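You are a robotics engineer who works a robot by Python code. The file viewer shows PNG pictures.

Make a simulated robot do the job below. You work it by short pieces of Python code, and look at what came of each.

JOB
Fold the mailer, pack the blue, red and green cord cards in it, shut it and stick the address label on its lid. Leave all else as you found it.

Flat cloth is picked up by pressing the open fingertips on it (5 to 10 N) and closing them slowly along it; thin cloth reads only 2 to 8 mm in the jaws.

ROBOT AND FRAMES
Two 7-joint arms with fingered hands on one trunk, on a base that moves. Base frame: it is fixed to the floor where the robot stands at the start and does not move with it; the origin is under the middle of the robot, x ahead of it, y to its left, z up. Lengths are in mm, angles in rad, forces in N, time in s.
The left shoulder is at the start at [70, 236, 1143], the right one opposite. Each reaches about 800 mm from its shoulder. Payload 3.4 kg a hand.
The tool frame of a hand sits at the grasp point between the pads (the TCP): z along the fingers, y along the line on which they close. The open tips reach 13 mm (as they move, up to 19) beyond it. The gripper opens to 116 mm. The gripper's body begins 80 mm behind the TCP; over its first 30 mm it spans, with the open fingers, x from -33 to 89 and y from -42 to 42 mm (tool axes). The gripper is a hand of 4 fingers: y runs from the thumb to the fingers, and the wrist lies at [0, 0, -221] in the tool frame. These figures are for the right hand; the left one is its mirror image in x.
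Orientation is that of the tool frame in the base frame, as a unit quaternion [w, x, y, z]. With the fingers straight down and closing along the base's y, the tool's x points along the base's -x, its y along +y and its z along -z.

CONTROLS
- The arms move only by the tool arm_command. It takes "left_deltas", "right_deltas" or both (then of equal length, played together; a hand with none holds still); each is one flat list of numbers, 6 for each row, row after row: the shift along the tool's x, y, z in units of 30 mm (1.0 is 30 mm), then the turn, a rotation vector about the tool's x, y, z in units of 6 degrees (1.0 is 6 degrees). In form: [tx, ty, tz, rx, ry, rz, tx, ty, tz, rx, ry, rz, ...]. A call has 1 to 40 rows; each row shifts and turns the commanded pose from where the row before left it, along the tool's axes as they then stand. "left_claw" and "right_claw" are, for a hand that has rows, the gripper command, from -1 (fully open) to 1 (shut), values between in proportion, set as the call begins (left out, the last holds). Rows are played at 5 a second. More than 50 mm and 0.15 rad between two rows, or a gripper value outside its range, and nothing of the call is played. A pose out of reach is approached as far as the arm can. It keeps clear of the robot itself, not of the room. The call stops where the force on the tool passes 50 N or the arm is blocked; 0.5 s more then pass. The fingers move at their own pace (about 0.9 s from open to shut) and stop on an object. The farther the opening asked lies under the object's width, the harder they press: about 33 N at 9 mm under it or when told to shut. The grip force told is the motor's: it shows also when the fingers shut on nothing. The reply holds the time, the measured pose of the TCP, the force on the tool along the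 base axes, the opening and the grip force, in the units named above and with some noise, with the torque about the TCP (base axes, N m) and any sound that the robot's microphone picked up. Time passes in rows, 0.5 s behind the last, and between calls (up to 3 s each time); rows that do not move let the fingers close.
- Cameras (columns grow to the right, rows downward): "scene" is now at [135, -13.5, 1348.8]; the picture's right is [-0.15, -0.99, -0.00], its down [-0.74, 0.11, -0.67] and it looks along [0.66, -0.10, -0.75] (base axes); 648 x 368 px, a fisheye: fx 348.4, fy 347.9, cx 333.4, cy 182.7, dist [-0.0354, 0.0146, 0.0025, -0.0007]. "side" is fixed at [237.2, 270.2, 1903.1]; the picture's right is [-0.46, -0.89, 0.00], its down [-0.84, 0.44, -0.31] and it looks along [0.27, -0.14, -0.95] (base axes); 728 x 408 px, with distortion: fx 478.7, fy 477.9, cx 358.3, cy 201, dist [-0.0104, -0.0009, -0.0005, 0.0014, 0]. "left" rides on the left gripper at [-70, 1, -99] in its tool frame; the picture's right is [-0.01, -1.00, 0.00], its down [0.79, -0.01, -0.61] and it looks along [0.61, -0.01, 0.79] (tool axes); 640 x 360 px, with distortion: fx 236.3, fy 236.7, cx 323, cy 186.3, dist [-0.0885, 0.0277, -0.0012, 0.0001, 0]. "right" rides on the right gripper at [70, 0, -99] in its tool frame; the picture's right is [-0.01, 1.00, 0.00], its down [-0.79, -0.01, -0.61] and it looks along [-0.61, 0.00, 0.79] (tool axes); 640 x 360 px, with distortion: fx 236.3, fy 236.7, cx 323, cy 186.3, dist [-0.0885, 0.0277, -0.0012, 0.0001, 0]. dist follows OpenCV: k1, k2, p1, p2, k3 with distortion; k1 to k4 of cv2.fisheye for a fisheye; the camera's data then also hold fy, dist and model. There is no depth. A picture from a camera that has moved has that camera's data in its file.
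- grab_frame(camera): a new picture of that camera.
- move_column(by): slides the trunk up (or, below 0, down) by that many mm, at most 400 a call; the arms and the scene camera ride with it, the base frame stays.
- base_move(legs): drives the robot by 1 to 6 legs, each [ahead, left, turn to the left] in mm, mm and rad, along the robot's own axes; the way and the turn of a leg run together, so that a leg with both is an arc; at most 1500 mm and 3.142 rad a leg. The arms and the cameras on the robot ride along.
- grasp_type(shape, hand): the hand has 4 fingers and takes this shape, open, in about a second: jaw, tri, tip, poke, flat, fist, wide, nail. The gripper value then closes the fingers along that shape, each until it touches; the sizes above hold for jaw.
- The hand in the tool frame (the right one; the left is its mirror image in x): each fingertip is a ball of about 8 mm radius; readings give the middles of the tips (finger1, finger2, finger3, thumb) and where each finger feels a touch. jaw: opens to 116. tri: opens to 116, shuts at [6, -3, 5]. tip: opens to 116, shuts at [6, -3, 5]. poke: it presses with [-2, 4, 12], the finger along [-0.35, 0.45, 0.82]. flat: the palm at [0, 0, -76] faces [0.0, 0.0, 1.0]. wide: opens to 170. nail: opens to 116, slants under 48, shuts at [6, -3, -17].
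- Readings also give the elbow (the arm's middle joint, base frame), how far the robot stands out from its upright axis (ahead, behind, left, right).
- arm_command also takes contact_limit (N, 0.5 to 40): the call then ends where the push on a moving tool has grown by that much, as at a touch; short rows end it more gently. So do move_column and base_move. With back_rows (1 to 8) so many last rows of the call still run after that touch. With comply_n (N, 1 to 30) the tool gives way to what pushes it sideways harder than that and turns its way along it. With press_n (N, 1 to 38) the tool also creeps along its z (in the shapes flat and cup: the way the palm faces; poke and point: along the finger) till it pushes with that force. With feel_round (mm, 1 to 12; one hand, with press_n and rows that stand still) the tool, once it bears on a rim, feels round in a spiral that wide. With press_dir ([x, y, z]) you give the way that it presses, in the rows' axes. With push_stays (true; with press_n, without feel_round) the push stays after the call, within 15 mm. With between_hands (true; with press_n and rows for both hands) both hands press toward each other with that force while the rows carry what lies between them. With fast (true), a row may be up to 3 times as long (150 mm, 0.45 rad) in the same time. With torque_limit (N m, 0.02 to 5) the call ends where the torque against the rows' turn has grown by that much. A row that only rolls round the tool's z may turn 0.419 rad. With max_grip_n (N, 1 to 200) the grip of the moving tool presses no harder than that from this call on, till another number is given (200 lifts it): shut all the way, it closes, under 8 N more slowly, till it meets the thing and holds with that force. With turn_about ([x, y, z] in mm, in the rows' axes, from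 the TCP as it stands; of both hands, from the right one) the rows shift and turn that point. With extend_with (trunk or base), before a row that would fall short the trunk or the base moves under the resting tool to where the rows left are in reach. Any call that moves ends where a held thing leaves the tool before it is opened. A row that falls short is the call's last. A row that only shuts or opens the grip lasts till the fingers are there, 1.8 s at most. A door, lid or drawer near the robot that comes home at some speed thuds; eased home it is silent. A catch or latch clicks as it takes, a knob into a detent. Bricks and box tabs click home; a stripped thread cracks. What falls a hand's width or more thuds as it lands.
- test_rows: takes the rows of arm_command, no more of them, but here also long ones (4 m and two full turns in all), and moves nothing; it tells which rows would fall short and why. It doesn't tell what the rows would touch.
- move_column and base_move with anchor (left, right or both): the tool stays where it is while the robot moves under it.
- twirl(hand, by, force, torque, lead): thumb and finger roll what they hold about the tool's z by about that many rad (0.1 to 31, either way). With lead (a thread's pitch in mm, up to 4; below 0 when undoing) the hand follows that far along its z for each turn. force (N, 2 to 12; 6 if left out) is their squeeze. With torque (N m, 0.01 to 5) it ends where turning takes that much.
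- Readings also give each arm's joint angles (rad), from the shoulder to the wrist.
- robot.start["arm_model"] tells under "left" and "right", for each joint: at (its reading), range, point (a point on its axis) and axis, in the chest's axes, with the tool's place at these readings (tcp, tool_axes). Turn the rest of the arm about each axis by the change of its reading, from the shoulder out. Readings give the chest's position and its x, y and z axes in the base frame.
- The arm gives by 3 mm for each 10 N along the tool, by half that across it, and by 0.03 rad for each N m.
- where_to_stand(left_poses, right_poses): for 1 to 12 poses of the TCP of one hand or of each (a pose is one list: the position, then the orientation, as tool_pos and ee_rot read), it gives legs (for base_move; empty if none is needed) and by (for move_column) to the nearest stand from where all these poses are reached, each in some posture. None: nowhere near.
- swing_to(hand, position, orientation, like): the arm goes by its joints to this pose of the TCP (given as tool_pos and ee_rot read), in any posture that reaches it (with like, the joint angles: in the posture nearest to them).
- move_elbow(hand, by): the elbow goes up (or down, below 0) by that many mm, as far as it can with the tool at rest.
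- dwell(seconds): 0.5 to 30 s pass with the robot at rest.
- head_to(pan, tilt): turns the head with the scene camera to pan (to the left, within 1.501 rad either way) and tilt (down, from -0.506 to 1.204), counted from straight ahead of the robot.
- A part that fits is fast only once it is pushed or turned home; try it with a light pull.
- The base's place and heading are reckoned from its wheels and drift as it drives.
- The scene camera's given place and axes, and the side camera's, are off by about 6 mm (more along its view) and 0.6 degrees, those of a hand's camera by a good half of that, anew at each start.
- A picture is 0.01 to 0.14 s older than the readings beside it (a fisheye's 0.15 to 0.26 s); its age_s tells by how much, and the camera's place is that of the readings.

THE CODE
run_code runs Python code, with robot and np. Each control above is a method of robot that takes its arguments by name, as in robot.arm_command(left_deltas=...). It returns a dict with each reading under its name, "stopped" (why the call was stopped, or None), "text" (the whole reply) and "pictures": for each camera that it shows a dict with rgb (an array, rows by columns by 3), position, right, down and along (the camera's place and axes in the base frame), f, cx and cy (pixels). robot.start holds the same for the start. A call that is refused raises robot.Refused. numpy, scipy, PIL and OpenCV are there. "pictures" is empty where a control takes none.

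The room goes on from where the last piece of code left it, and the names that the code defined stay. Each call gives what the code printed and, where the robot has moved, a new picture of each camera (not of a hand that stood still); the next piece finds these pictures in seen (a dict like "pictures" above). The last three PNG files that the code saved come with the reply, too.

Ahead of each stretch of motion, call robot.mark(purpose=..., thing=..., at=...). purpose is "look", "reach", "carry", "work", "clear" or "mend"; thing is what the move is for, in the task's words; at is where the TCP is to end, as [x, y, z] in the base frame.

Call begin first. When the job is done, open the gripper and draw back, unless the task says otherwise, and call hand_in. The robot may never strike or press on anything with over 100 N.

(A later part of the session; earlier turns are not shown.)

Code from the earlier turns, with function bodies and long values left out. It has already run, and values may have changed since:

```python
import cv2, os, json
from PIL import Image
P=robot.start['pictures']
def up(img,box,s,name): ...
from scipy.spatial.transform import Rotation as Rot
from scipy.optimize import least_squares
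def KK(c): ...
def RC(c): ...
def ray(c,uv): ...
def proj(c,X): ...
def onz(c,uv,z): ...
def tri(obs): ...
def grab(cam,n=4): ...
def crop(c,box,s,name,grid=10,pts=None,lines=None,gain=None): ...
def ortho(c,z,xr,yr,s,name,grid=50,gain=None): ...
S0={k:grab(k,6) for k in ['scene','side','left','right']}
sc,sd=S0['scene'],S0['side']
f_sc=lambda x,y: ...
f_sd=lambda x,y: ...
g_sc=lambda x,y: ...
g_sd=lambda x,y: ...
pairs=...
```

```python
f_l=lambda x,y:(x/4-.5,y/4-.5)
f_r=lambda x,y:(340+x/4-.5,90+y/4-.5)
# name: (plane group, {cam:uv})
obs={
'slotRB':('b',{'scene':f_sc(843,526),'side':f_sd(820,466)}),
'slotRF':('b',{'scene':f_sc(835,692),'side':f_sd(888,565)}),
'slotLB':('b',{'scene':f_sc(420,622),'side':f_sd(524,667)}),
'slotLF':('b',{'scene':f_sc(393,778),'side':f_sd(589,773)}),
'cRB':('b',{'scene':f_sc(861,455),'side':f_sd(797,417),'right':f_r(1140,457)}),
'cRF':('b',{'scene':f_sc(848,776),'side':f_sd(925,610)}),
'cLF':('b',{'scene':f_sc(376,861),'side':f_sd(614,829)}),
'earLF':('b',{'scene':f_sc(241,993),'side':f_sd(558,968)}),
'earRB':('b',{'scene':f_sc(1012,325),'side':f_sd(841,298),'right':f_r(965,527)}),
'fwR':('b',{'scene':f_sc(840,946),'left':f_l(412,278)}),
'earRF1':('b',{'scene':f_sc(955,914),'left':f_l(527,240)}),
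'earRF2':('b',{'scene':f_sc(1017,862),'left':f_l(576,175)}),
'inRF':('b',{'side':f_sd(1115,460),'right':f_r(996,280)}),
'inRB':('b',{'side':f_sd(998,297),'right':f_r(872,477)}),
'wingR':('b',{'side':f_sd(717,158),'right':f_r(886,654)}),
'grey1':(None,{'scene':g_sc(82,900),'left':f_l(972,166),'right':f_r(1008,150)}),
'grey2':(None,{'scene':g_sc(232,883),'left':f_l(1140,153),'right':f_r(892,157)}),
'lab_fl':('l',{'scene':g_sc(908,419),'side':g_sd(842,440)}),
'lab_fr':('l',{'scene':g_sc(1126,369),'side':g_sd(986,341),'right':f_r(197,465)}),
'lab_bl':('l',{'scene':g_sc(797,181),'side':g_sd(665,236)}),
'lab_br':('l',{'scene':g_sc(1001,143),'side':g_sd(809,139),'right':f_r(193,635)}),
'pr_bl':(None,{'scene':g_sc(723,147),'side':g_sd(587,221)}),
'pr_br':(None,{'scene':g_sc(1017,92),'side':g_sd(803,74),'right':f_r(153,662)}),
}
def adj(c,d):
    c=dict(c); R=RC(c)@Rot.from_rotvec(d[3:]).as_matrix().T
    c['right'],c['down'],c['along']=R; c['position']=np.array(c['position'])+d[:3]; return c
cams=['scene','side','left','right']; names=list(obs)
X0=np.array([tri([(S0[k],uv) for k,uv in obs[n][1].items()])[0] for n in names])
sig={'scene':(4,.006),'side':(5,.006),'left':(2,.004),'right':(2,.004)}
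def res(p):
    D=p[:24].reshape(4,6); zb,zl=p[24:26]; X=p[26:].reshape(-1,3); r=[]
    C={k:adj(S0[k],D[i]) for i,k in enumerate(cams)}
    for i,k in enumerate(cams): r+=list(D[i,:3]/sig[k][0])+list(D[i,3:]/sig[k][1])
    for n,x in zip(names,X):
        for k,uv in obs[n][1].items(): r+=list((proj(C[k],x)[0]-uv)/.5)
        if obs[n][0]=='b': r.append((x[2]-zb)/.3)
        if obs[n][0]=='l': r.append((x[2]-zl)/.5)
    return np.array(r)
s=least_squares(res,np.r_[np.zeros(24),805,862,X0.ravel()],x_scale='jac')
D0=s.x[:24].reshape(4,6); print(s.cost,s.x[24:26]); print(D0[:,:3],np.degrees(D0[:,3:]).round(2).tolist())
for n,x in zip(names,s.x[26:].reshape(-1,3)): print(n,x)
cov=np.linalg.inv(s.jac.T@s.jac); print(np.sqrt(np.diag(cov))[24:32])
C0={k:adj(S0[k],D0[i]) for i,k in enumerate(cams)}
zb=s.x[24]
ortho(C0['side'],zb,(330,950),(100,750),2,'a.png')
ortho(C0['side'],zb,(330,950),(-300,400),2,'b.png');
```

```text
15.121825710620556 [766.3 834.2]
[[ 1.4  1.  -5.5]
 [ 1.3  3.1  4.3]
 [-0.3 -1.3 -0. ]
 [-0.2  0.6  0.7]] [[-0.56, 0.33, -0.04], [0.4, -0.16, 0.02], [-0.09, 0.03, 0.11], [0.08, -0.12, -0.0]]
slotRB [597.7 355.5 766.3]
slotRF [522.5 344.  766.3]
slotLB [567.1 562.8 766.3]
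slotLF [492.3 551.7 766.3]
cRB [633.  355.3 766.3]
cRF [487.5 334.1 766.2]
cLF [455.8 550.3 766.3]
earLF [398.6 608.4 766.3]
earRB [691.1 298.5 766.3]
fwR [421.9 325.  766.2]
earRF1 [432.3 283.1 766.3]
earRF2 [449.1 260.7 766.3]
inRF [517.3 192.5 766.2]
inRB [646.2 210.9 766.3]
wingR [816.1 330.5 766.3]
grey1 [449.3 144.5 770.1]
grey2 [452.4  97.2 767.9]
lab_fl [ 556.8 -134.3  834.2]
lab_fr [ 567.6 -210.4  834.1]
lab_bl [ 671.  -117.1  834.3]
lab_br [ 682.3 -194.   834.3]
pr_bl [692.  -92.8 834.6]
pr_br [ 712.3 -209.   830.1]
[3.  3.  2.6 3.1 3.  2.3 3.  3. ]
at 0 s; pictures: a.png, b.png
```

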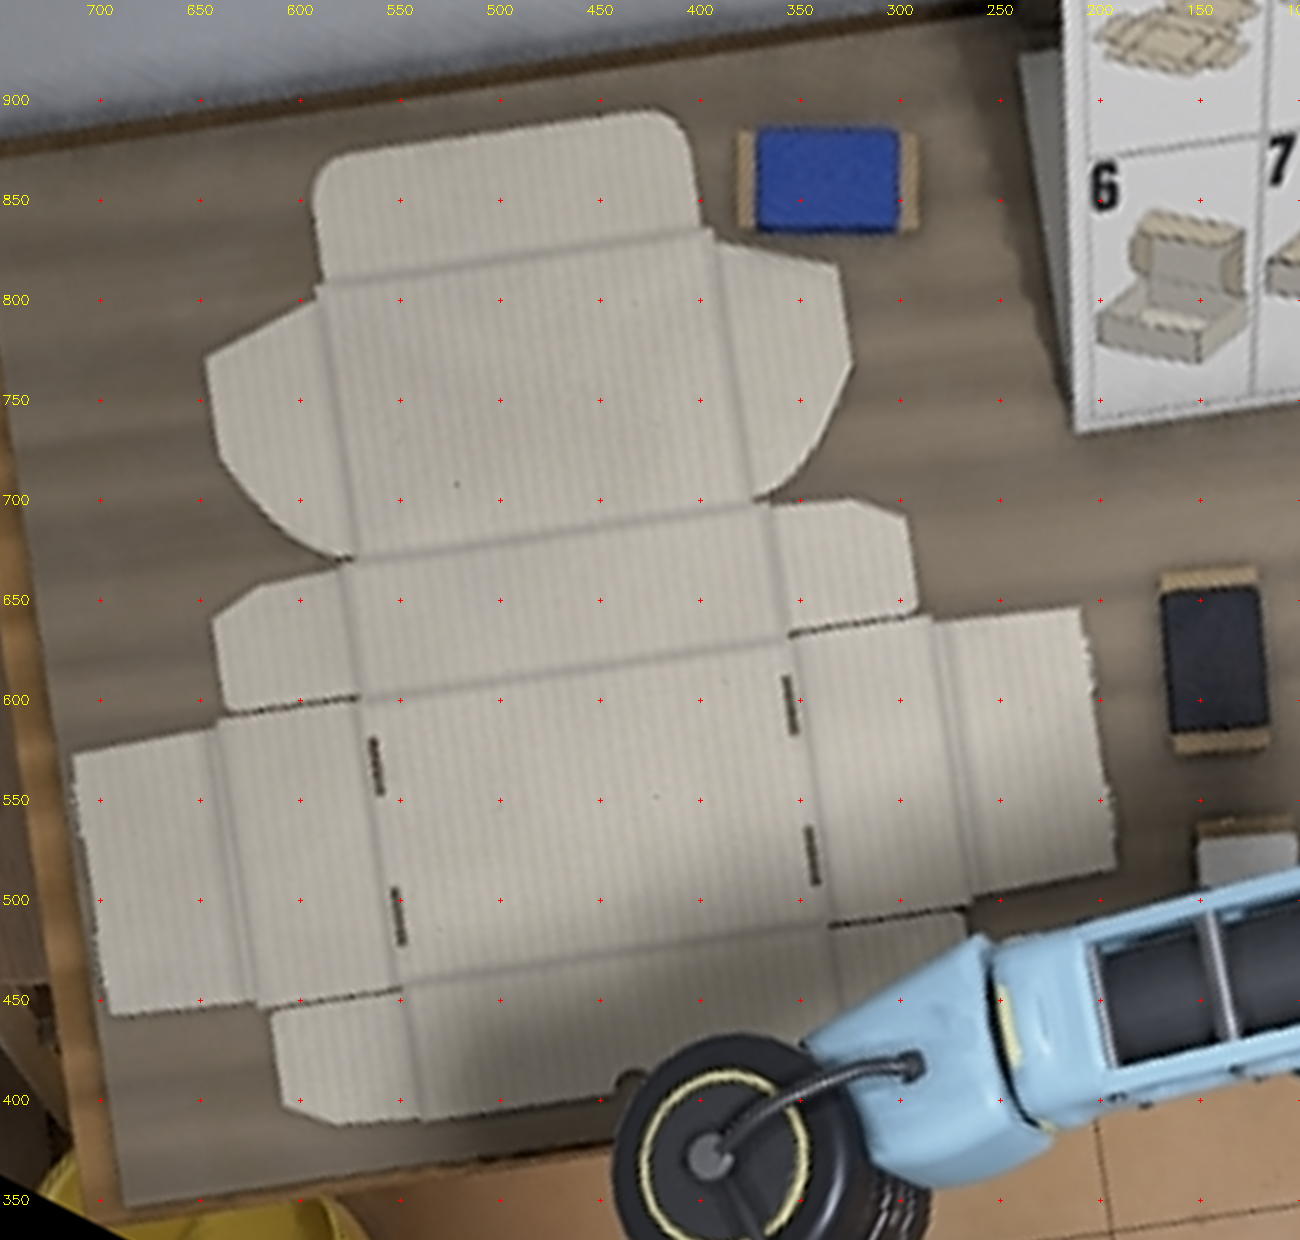

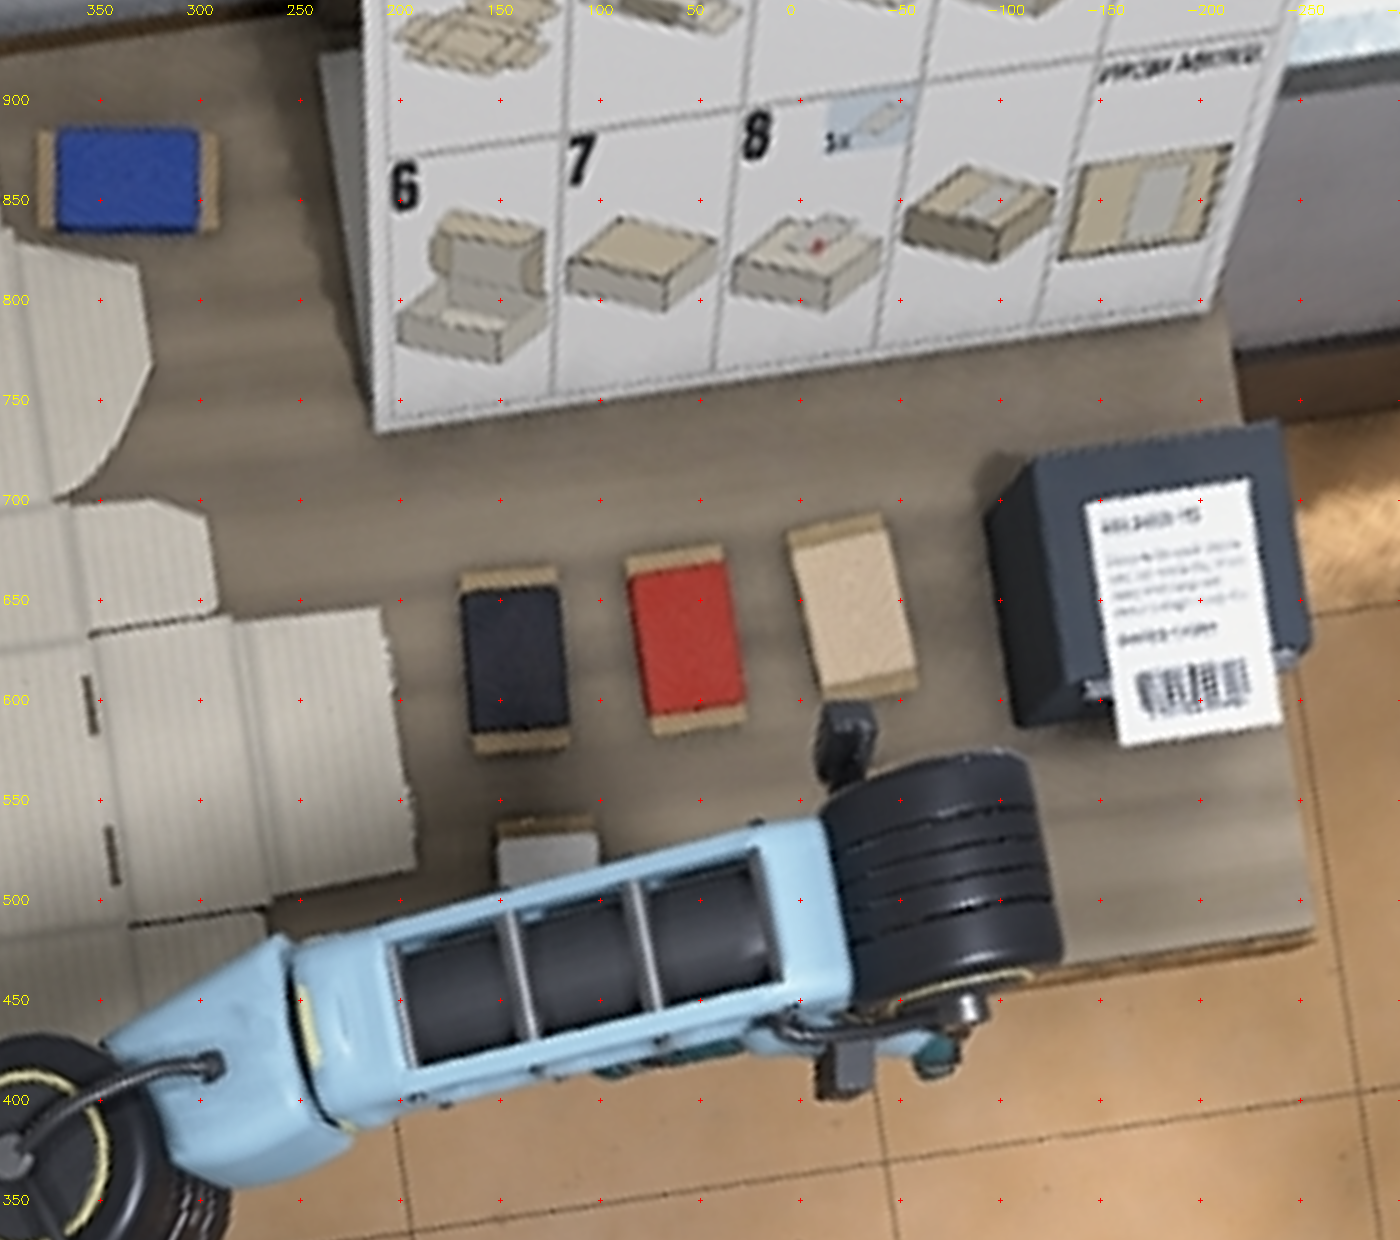

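```python
a=ortho(C0['left'],0,(-900,900),(-900,1300),.5,None,grid=200)
b=ortho(C0['side'],0,(-300,1400),(-900,1300),.5,None,grid=200)
c=ortho(C0['scene'],0,(-300,1400),(-900,1300),.5,None,grid=200)
Image.fromarray(a).save('a.png');Image.fromarray(b).save('b.png');Image.fromarray(c).save('c.png')
print('bucket',tri([(C0['scene'],(88,336)),(C0['side'],(218,378))]))
for z in (200,250,300): print(z,onz(C0['side'],[(237,398),(218,378),(158,398)],z),onz(C0['left'],[(110,97),(124,88),(90,94)],z),onz(C0['right'],[(573,45)],z))
```

```text
bucket (array([381.9, 650.6, 500.8]), [11.755828918564328, 11.75582891856441])
200 [[312.2 704.6 200. ]
 [399.4 736.8 200. ]
 [433.4 939.8 200. ]] [[224.8 855.1 200. ]
 [256.7 783.7 200. ]
 [236.2 927.2 200. ]] [[380. 580. 200.]]
250 [[310.  691.9 250. ]
 [394.7 723.2 250. ]
 [427.7 920.2 250. ]] [[239.3 809.1 250. ]
 [269.3 741.7 250. ]
 [250.  877.  250. ]] [[375.4 531.8 250. ]]
300 [[307.8 679.3 300. ]
 [390.  709.6 300. ]
 [422.  900.7 300. ]] [[253.8 763.  300. ]
 [282.  699.8 300. ]
 [263.8 826.8 300. ]] [[370.9 483.5 300. ]]
at 0 s; pictures: a.png, b.png, c.png
```

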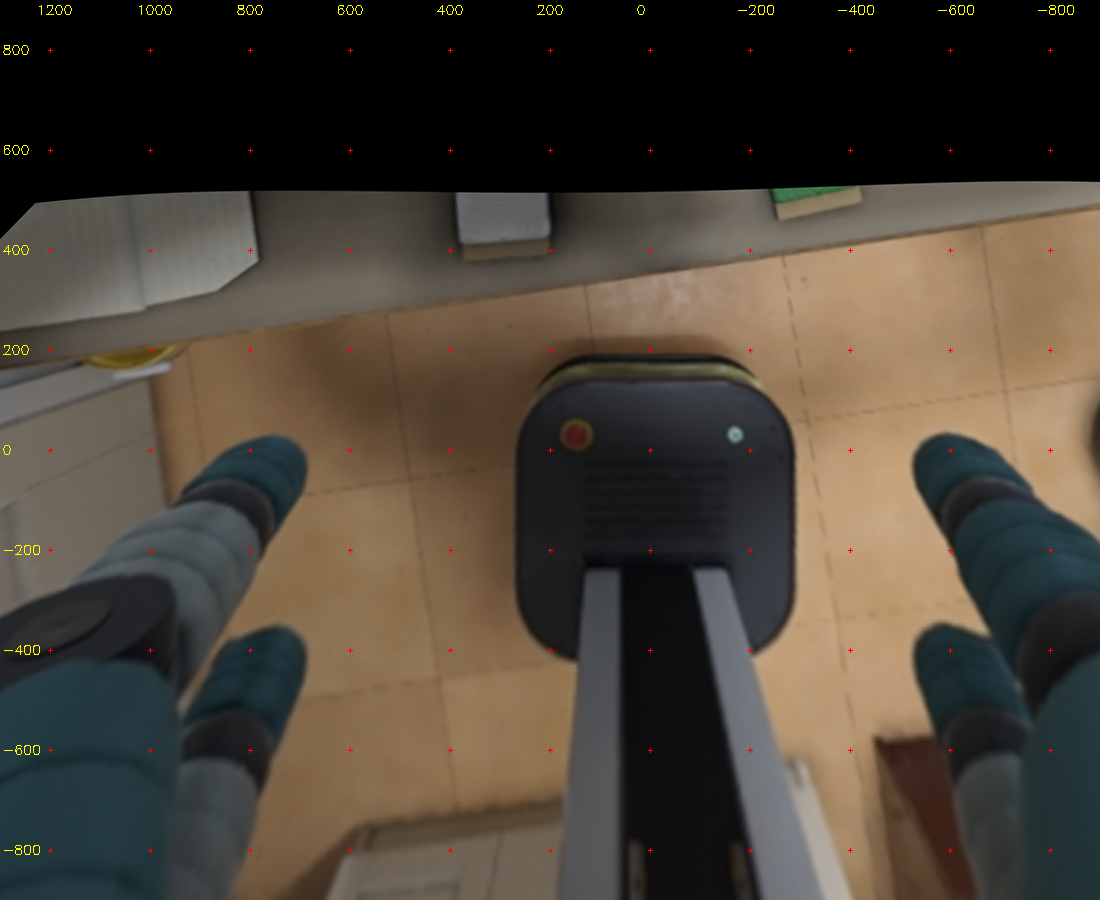

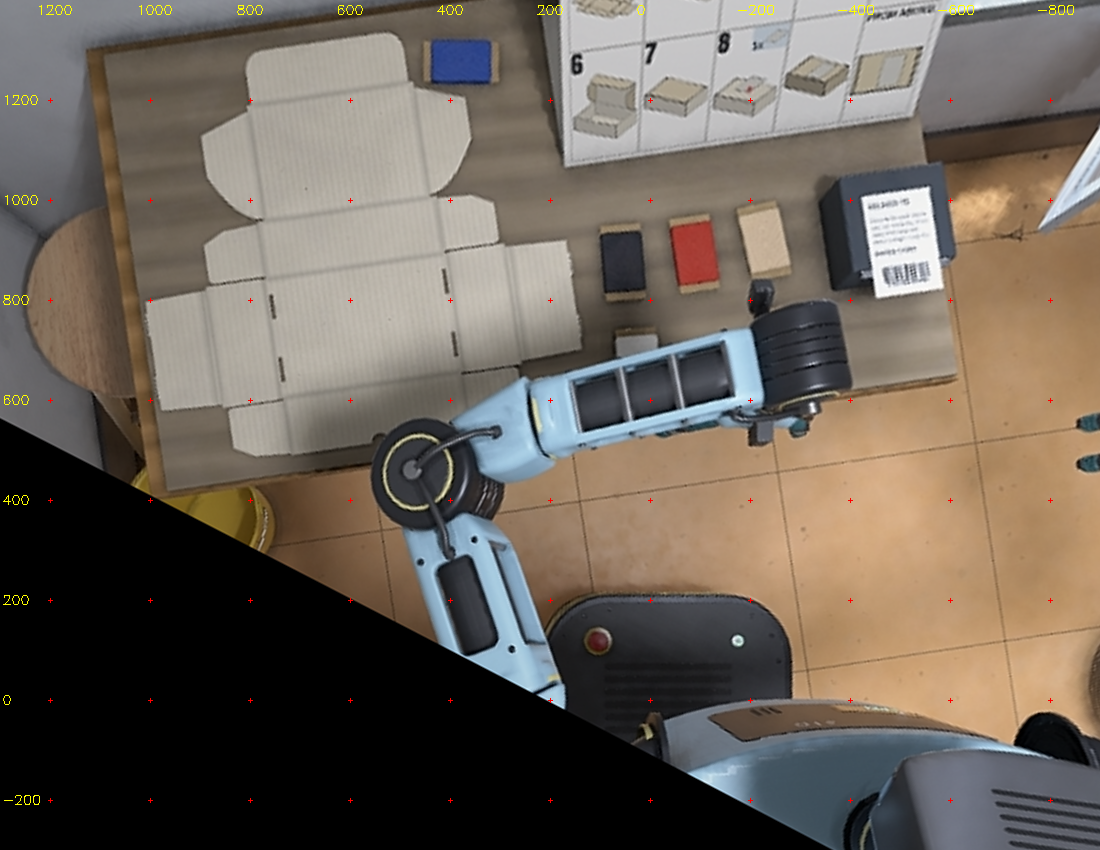

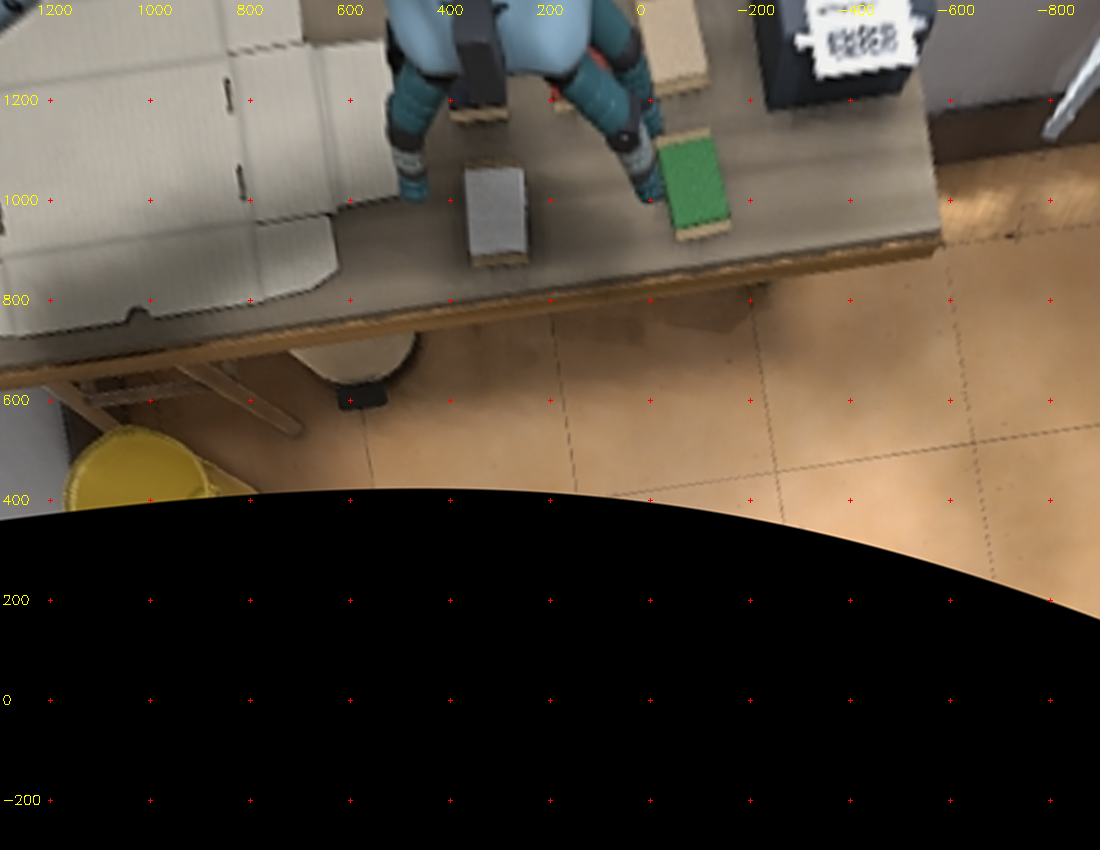

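```python
def Rz(a): return Rot.from_rotvec([0,0,a]).as_matrix()
def Ry(a): return Rot.from_rotvec([0,a,0]).as_matrix()
def Rx(a): return Rot.from_rotvec([a,0,0]).as_matrix()
rad=np.radians
# ortho pixel -> base
o=lambda px,py:np.array([950-py/2,750-px/2])
sl=[o(790,705),o(812,856),o(377,766),o(399,916)]
cen=np.mean(sl,0); d=(sl[2]+sl[3]-sl[0]-sl[1]); yaw=np.arctan2(-d[0],d[1]); print(cen,np.degrees(yaw),np.linalg.norm(d)/2,np.linalg.norm(sl[0]-sl[1]))
def ortho2(c,org,yaw,z,ur,vr,s,name,grid=20,gain=None,lines=None):
    us=np.arange(ur[1],ur[0],-1/s); vs=np.arange(vr[1],vr[0],-1/s)
    U,V=np.meshgrid(us,vs,indexing='ij')
    Pw=np.c_[U.ravel(),V.ravel(),np.zeros(U.size)]@Rz(yaw).T+np.array([org[0],org[1],z])
    uv=proj(c,Pw).reshape(U.shape+(2,)).astype(np.float32)
    im=cv2.remap(c['rgb'],uv[...,0],uv[...,1],cv2.INTER_CUBIC)
    if gain: im=np.clip((im.astype(float)-gain[0])*gain[1],0,255).astype(np.uint8)
    if grid:
        for x in range(int(np.ceil(ur[0]/grid))*grid,int(ur[1]),grid):
            r=int((ur[1]-x)*s); cv2.putText(im,str(x),(2,r+4),0,.4,(255,255,0),1)
            for y in range(int(np.ceil(vr[0]/grid))*grid,int(vr[1]),grid):
                cv2.circle(im,(int((vr[1]-y)*s),r),1,(255,0,0),-1)
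        for y in range(int(np.ceil(vr[0]/grid))*grid,int(vr[1]),grid):
            cv2.putText(im,str(y),(int((vr[1]-y)*s)-14,14),0,.4,(255,255,0),1)
    if lines is not None:
        for L in lines:
            L=np.array(L,float); cv2.polylines(im,[np.c_[(vr[1]-L[:,1])*s,(ur[1]-L[:,0])*s].round().astype(int)],False,(0,255,0),1)
    if name: Image.fromarray(im).save(name)
    return im
ortho2(C0['side'],cen,yaw,zb,(-180,380),(-290,290),2.5,'a.png',gain=(60,1.6))
ortho2(C0['scene'],cen,yaw,zb,(-180,200),(-290,290),2.5,'b.png',gain=(40,1.6))
for z in (1420,1460,1500): print(onz(C0['side'],[(590,345),(605,325),(690,298)],z))
```

```text
[544.6 452.8] 8.333931982125794 208.70388712240126 76.29711659034042
[[ 144.8   72.  1420. ]
 [ 153.4   47.7 1420. ]
 [ 135.2  -43.5 1420. ]]
[[ 152.5   88.5 1460. ]
 [ 160.4   66.2 1460. ]
 [ 143.7  -17.5 1460. ]]
[[ 160.2  105.1 1500. ]
 [ 167.4   84.7 1500. ]
 [ 152.1    8.5 1500. ]]
at 0 s; pictures: a.png, b.png
```

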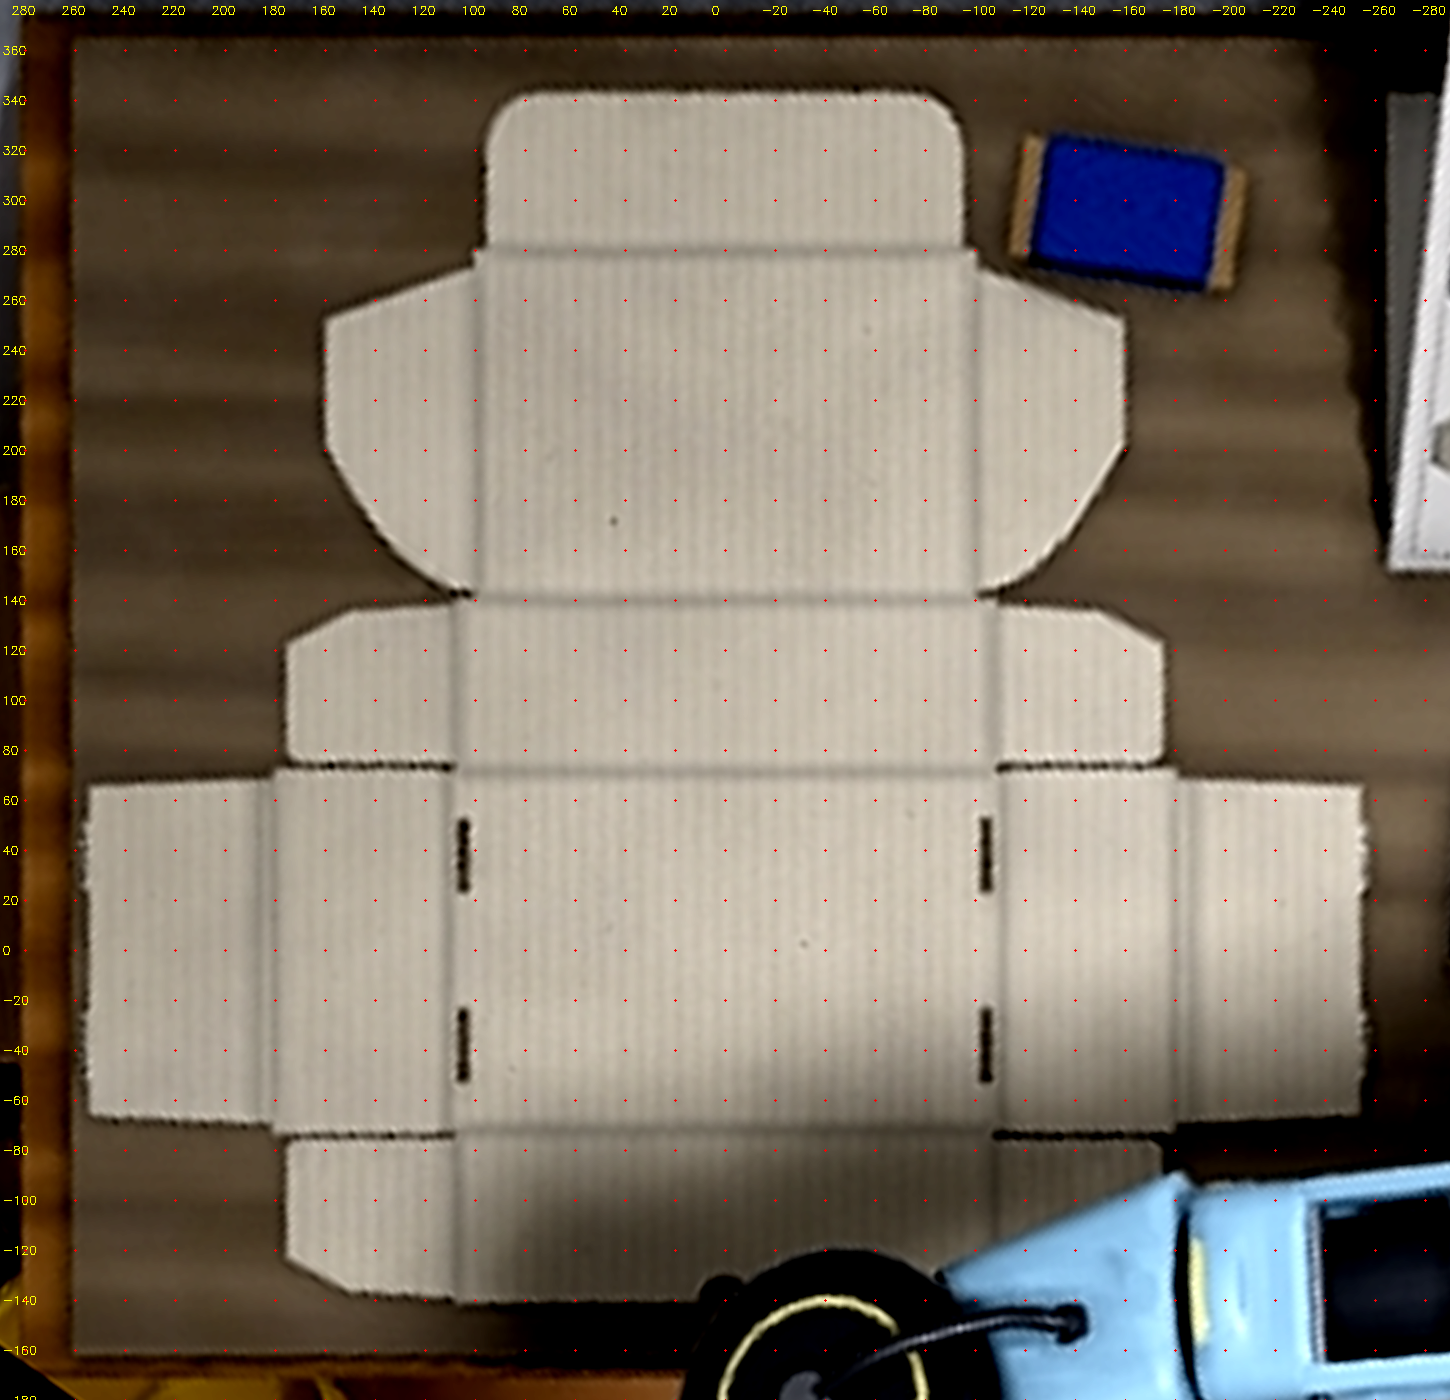

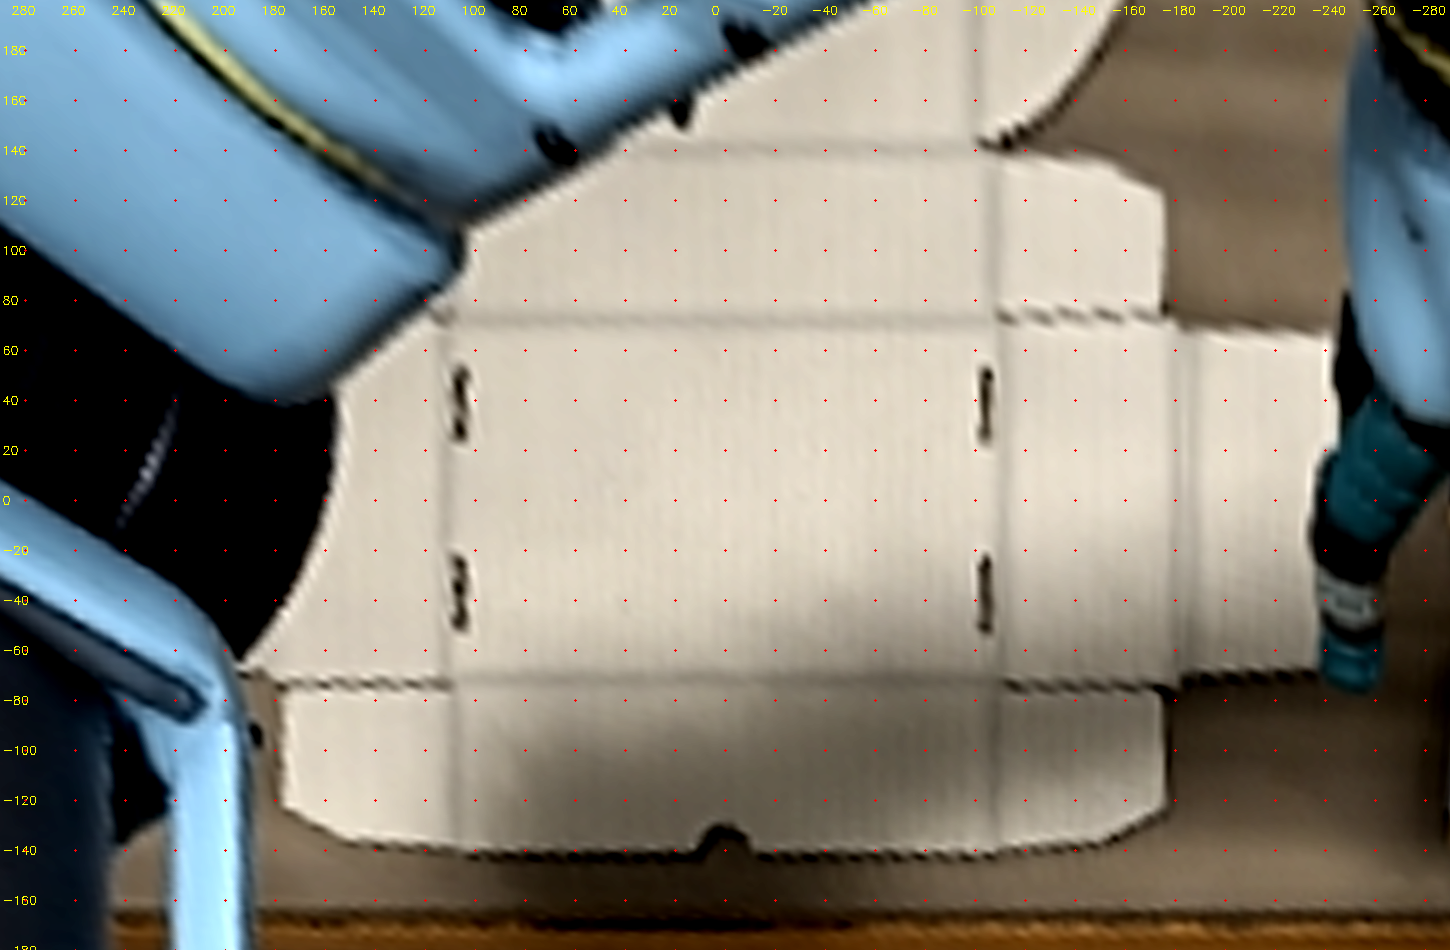

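```python
AM=robot.start['arm_model']
def q2R(q): return Rot.from_quat([q[1],q[2],q[3],q[0]]).as_matrix()
def R2q(R):
    q=Rot.from_matrix(R).as_quat(); return [float(q[3]),float(q[0]),float(q[1]),float(q[2])]
def fk(h,q):
    m=AM[h]; R=np.eye(3); t=np.zeros(3); pts=[]
    for i in range(7):
        p=np.array(m['point'][i]); a=np.array(m['axis'][i]); a=a/np.linalg.norm(a)
        pts.append(R@p+t)
        Ri=Rot.from_rotvec(a*(q[i]-m['at'][i])).as_matrix()
        t=t+R@(p-Ri@p); R=R@Ri
    return R@np.array(m['tcp'])+t, R@np.array(m['tool_axes']).T, np.array(pts)
def ik(h,p,R,q0,w=0.02):
    lo,hi=np.array(AM[h]['range']).T; mid=(lo+hi)/2
    def f(q):
        P,Q,_=fk(h,q); return np.r_[(P-p)/10,Rot.from_matrix(Q.T@R).as_rotvec()*20,w*(q-q0),0.3*((q-mid)/((hi-lo)/2))**6]
    s=least_squares(f,np.clip(q0,lo+.01,hi-.01),bounds=(lo,hi)); P,Q,pts=fk(h,s.x)
    return s.x,np.linalg.norm(P-p),np.degrees(np.linalg.norm(Rot.from_matrix(Q.T@R).as_rotvec())),pts[3],np.min(np.minimum(s.x-lo,hi-s.x))
# hand orientation in the box frame: spin about vertical (0 = tool x along -u, y along +v), then lean
DOWN=np.diag([-1.,1,-1])
def ori(spin=0,lu=0,lv=0):
    # lu: wrist leans toward +u (deg), lv: wrist leans toward +v
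    return Ry(rad(lu))@Rx(-rad(lv))@Rz(rad(spin))@DOWN
st=np.array([-435,-70,1215-765.])
for h,nm,p,R in [('right','front',(-120,-60,10),ori(90)),('right','front over',(-20,-60,60),ori(90)),('right','rear ear',(110,-160,10),ori(0)),('right','rear ear b',(110,-160,10),ori(180)),('right','side',(0,-235,10),ori(0)),('right','side top',(0,-90,140),ori(0)),('right','side top b',(0,-90,140),ori(180)),('right','behind',(100,-60,60),ori(90,20,-40)),
   ('left','hold',(0,50,16),ori(90,0,15)),('left','hold2',(0,50,16),ori(180,0,0)),('left','side',(0,235,10),ori(0)),('left','side b',(0,235,10),ori(180)),('left','side top',(0,90,140),ori(180)),('left','rear ear',(110,160,40),ori(180))]:
    q,e,ea,el,mg=ik(h,np.array(p)-st,R,np.array(AM[h]['at']))
    print(h,nm,np.round(q,2).tolist(),round(e,1),round(ea,1),el+st,round(mg,2))
```

```text
right front [1.12, 0.27, -1.84, 1.77, -2.09, 1.3, 1.63] 0.0 0.0 [-127.1 -350.1  325.1] 0.67
right front over [1.26, 0.23, -1.74, 1.52, -1.87, 1.33, 1.35] 0.0 0.0 [-109.4 -339.9  362.7] 0.63
right rear ear [1.12, 0.2, -1.53, 0.9, -1.89, 1.26, 2.31] 0.0 0.0 [-120.6 -331.8  332.9] 0.6
right rear ear b [1.16, 0.2, -1.62, 0.9, -1.81, 1.23, -0.82] 0.0 0.0 [-117.  -331.9  340.6] 0.6
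right side [0.78, 0.68, -1.25, 1.65, -2.18, 1.42, 2.49] 0.0 0.0 [-199.5 -456.8  294.6] 0.51
right side top [1.13, 0.34, -1.35, 1.65, -1.97, 1.67, 2.81] 0.0 0.0 [-122.4 -368.7  343.8] 0.19
right side top b [1.48, 0.35, -1.74, 1.65, -1.67, 1.38, -0.25] 0.0 0.0 [-102.2 -370.8  422.4] 0.63
right behind [1.13, -0.06, -1.4, 0.23, -1.08, 1.35, 0.19] 1.6 0.5 [-119.5 -261.2  340.4] 0.2
left hold [0.99, 0.74, -1.52, 1.66, -1.87, 1.06, 0.91] 0.0 0.0 [-181.8  330.5  330.1] 0.86
left hold2 [0.79, 0.55, -1.24, 1.62, -2.22, 1.48, 2.55] 0.0 0.0 [-185.5  287.6  282.8] 0.45
left side [1.01, 1.04, -1.55, 1.66, -1.91, 1.15, -0.88] 0.0 0.0 [-227.9  387.9  364. ] 0.86
left side b [0.86, 1.03, -1.35, 1.66, -1.97, 1.22, 2.23] 0.0 0.0 [-237.8  386.6  347. ] 0.77
left side top [1.24, 0.8, -1.47, 1.89, -1.83, 1.52, 2.65] 0.0 0.0 [-167.1  343.8  385.4] 0.35
left rear ear [1.17, 0.6, -1.54, 1.16, -1.8, 1.27, 2.16] 0.0 0.0 [-144.3  298.   357.4] 0.74
at 0 s; pictures: none, as the robot has not moved
```

```python
def show(r,hs=('left','right')):
    print('t',r.get('time_s'),'stopped:',r.get('stopped'))
    for h in hs:
        if h+'_tool_pos' in r:
            print(h,'pos',r[h+'_tool_pos'],'F',r[h+'_wrist_force'],'T',r[h+'_torque'],'w',r[h+'_width'],'g',r[h+'_finger_force'],r[h+'_shape'])
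robot.mark(purpose='reach',thing='mailer',at=[485,440,1030])
r=robot.base_move(legs=[[151,308,0.144]]); print(r['text'])
r=robot.move_column(by=70); 
r=robot.head_to(pan=0.15,tilt=1.0); print(r['text'])
LAST=r
```

```text
time_s: 2.7
left_tool_pos: [521.0, 421.5, 969.2]
left_ee_rot: [0.0, -0.07, 0.998, 0.001]
left_wrist_force: [0.2, -0.8, -0.2]
left_torque: [0.0, -0.01, 0.04]
left_width: 116.0
left_finger_force: 0.0
left_shape: jaw
left_fingertips: [[-19.2, 66.7, 5.1], [19.3, 65.8, 4.9], [19.4, -65.4, 5.0], [-19.6, -66.1, 5.1]]
left_joint angles: [1.339, 0.463, -1.182, 1.902, -1.684, 1.904, -0.188]
left_elbow: [397.1, 681.5, 1095.9]
right_tool_pos: [532.7, 40.5, 1035.2]
right_ee_rot: [0.0, -0.07, 0.998, 0.0]
right_wrist_force: [-1.1, -0.6, 0.3]
right_torque: [0.02, -0.01, -0.03]
right_width: 115.8
right_finger_force: 0.0
right_shape: jaw
right_fingertips: [[19.0, 66.2, 5.3], [-18.8, 65.9, 5.1], [-19.5, -66.1, 5.5], [19.1, -66.3, 4.9]]
right_joint angles: [1.066, 1.333, -0.627, 2.152, -1.412, 2.009, 2.37]
right_elbow: [344.8, -164.6, 1126.8]
trunk travel left (down, up): [-650.0, 290.0]
robot x, y, heading: [124.7, 312.1, 0.14]
stands out: [503.0, 263.0, 400.0, 570.0]
chest position: [129.8, 309.4, 1143.6]
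chest axes: [[0.9902, 0.1396, -0.0028], [-0.1396, 0.9902, 0.0004], [0.0029, 0.0, 1.0]]
head pan, tilt: [-0.148, 0.84]
time_s: 5.4
left_tool_pos: [522.4, 420.8, 1037.6]
left_ee_rot: [0.0, -0.07, 0.998, 0.001]
left_wrist_force: [0.1, -0.7, -0.3]
left_torque: [0.03, 0.05, 0.03]
left_width: 116.0
left_finger_force: 0.0
left_shape: jaw
left_fingertips: [[-19.2, 66.7, 5.1], [19.3, 65.8, 4.9], [19.4, -65.4, 5.0], [-19.6, -66.1, 5.1]]
left_joint angles: [1.339, 0.463, -1.182, 1.902, -1.684, 1.906, -0.19]
left_elbow: [398.4, 684.2, 1162.3]
right_tool_pos: [532.4, 39.6, 1105.1]
right_ee_rot: [0.0, -0.07, 0.998, 0.0]
right_wrist_force: [0.2, 0.3, 0.3]
right_torque: [-0.01, -0.02, 0.0]
right_width: 115.8
right_finger_force: 0.1
right_shape: jaw
right_fingertips: [[19.0, 66.2, 5.3], [-18.8, 65.9, 5.1], [-19.5, -66.1, 5.5], [19.1, -66.3, 4.9]]
right_joint angles: [1.061, 1.33, -0.618, 2.152, -1.412, 2.014, 2.372]
right_elbow: [346.7, -163.4, 1192.3]
trunk travel left (down, up): [-720.0, 220.0]
robot x, y, heading: [124.7, 312.1, 0.14]
stands out: [503.0, 263.0, 399.0, 571.0]
chest position: [129.5, 308.1, 1212.1]
chest axes: [[0.9902, 0.1394, -0.0024], [-0.1394, 0.9902, 0.001], [0.0026, -0.0007, 1.0]]
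head pan, tilt: [0.15, 1.0]
at 5 s; pictures: scene, right, left, side
```

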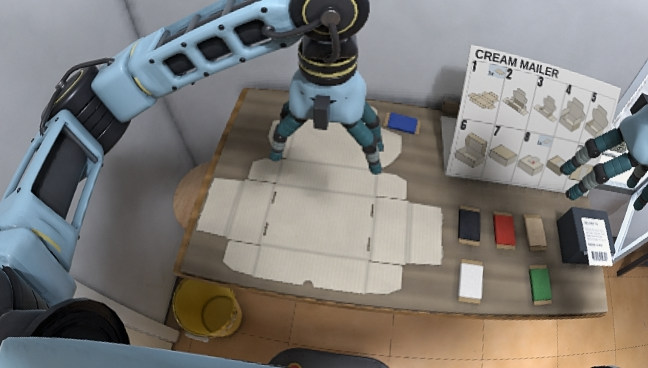

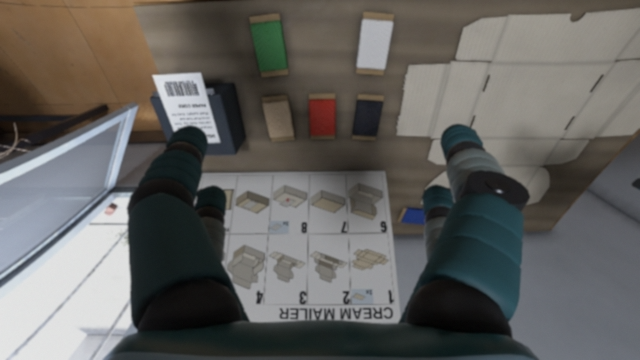

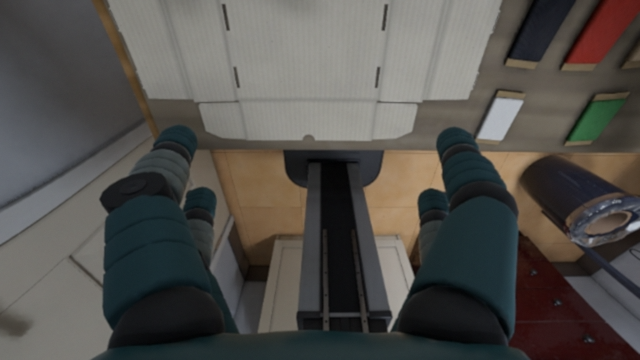

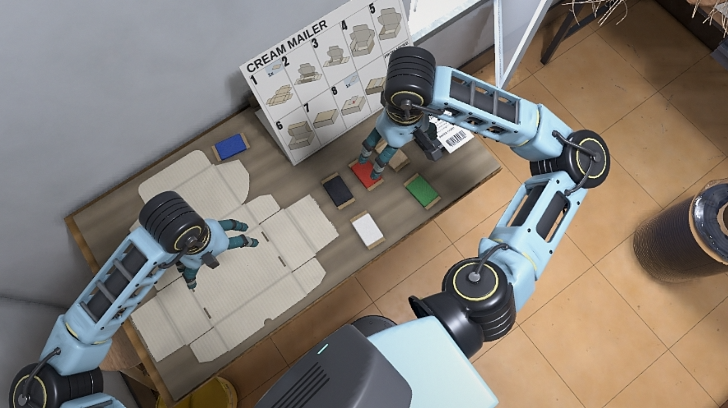

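```python
# mount corrections in the camera's own axes
MC={k:np.r_[RC(S0[k])@D0[i,:3],RC(S0[k])@D0[i,3:]] for i,k in enumerate(cams)}
def cal(k,c,m=None):
    m=MC[k] if m is None else m
    R=RC(c); return adj(c,np.r_[R.T@m[:3],R.T@m[3:]])
S1={k:grab(k,8) for k in cams}
half=[(-140.5,12),(-140.5,107.5),(-136.5,150),(-123,175.5),(-75,175.5),(-75,110.5),(-73,110.5),(-73,180),(-70,180),(-66,254.5),(66,254.5),(70,180),(73,180),(73,110.5),(75,110.5),(75,175.5),(123,175.5),(136.5,150),(139,107.5),(143,101),(152,123),(170,140),(201,160),(252,160),(272,100),(279.5,100),(279.5,95.5),(325,95.5),(338,89),(343,77),(343,0)]
outline=[half,[(u,-v) for u,v in half]]
slots=[[(su*24,sv*104.3),(su*52,sv*104.3)] for su in(1,-1) for sv in (1,-1)]
creases=[[(u,-107),(u,107)] for u in(-71.5,71.5,140.5,279.5)]+[[(-72,v),(72,v)] for v in(110.5,-110.5,180,-180,186.5,-186.5)]
ims=[]
for k,n in zip(['scene','left','right'],'abc'):
    ortho2(cal(k,S1[k]),cen,yaw,zb,(-180,200),(-290,290),2.5,n+'.png',gain=(40,1.6),lines=outline+slots,grid=0)
```

```text
at 5 s; pictures: a.png, b.png, c.png
```

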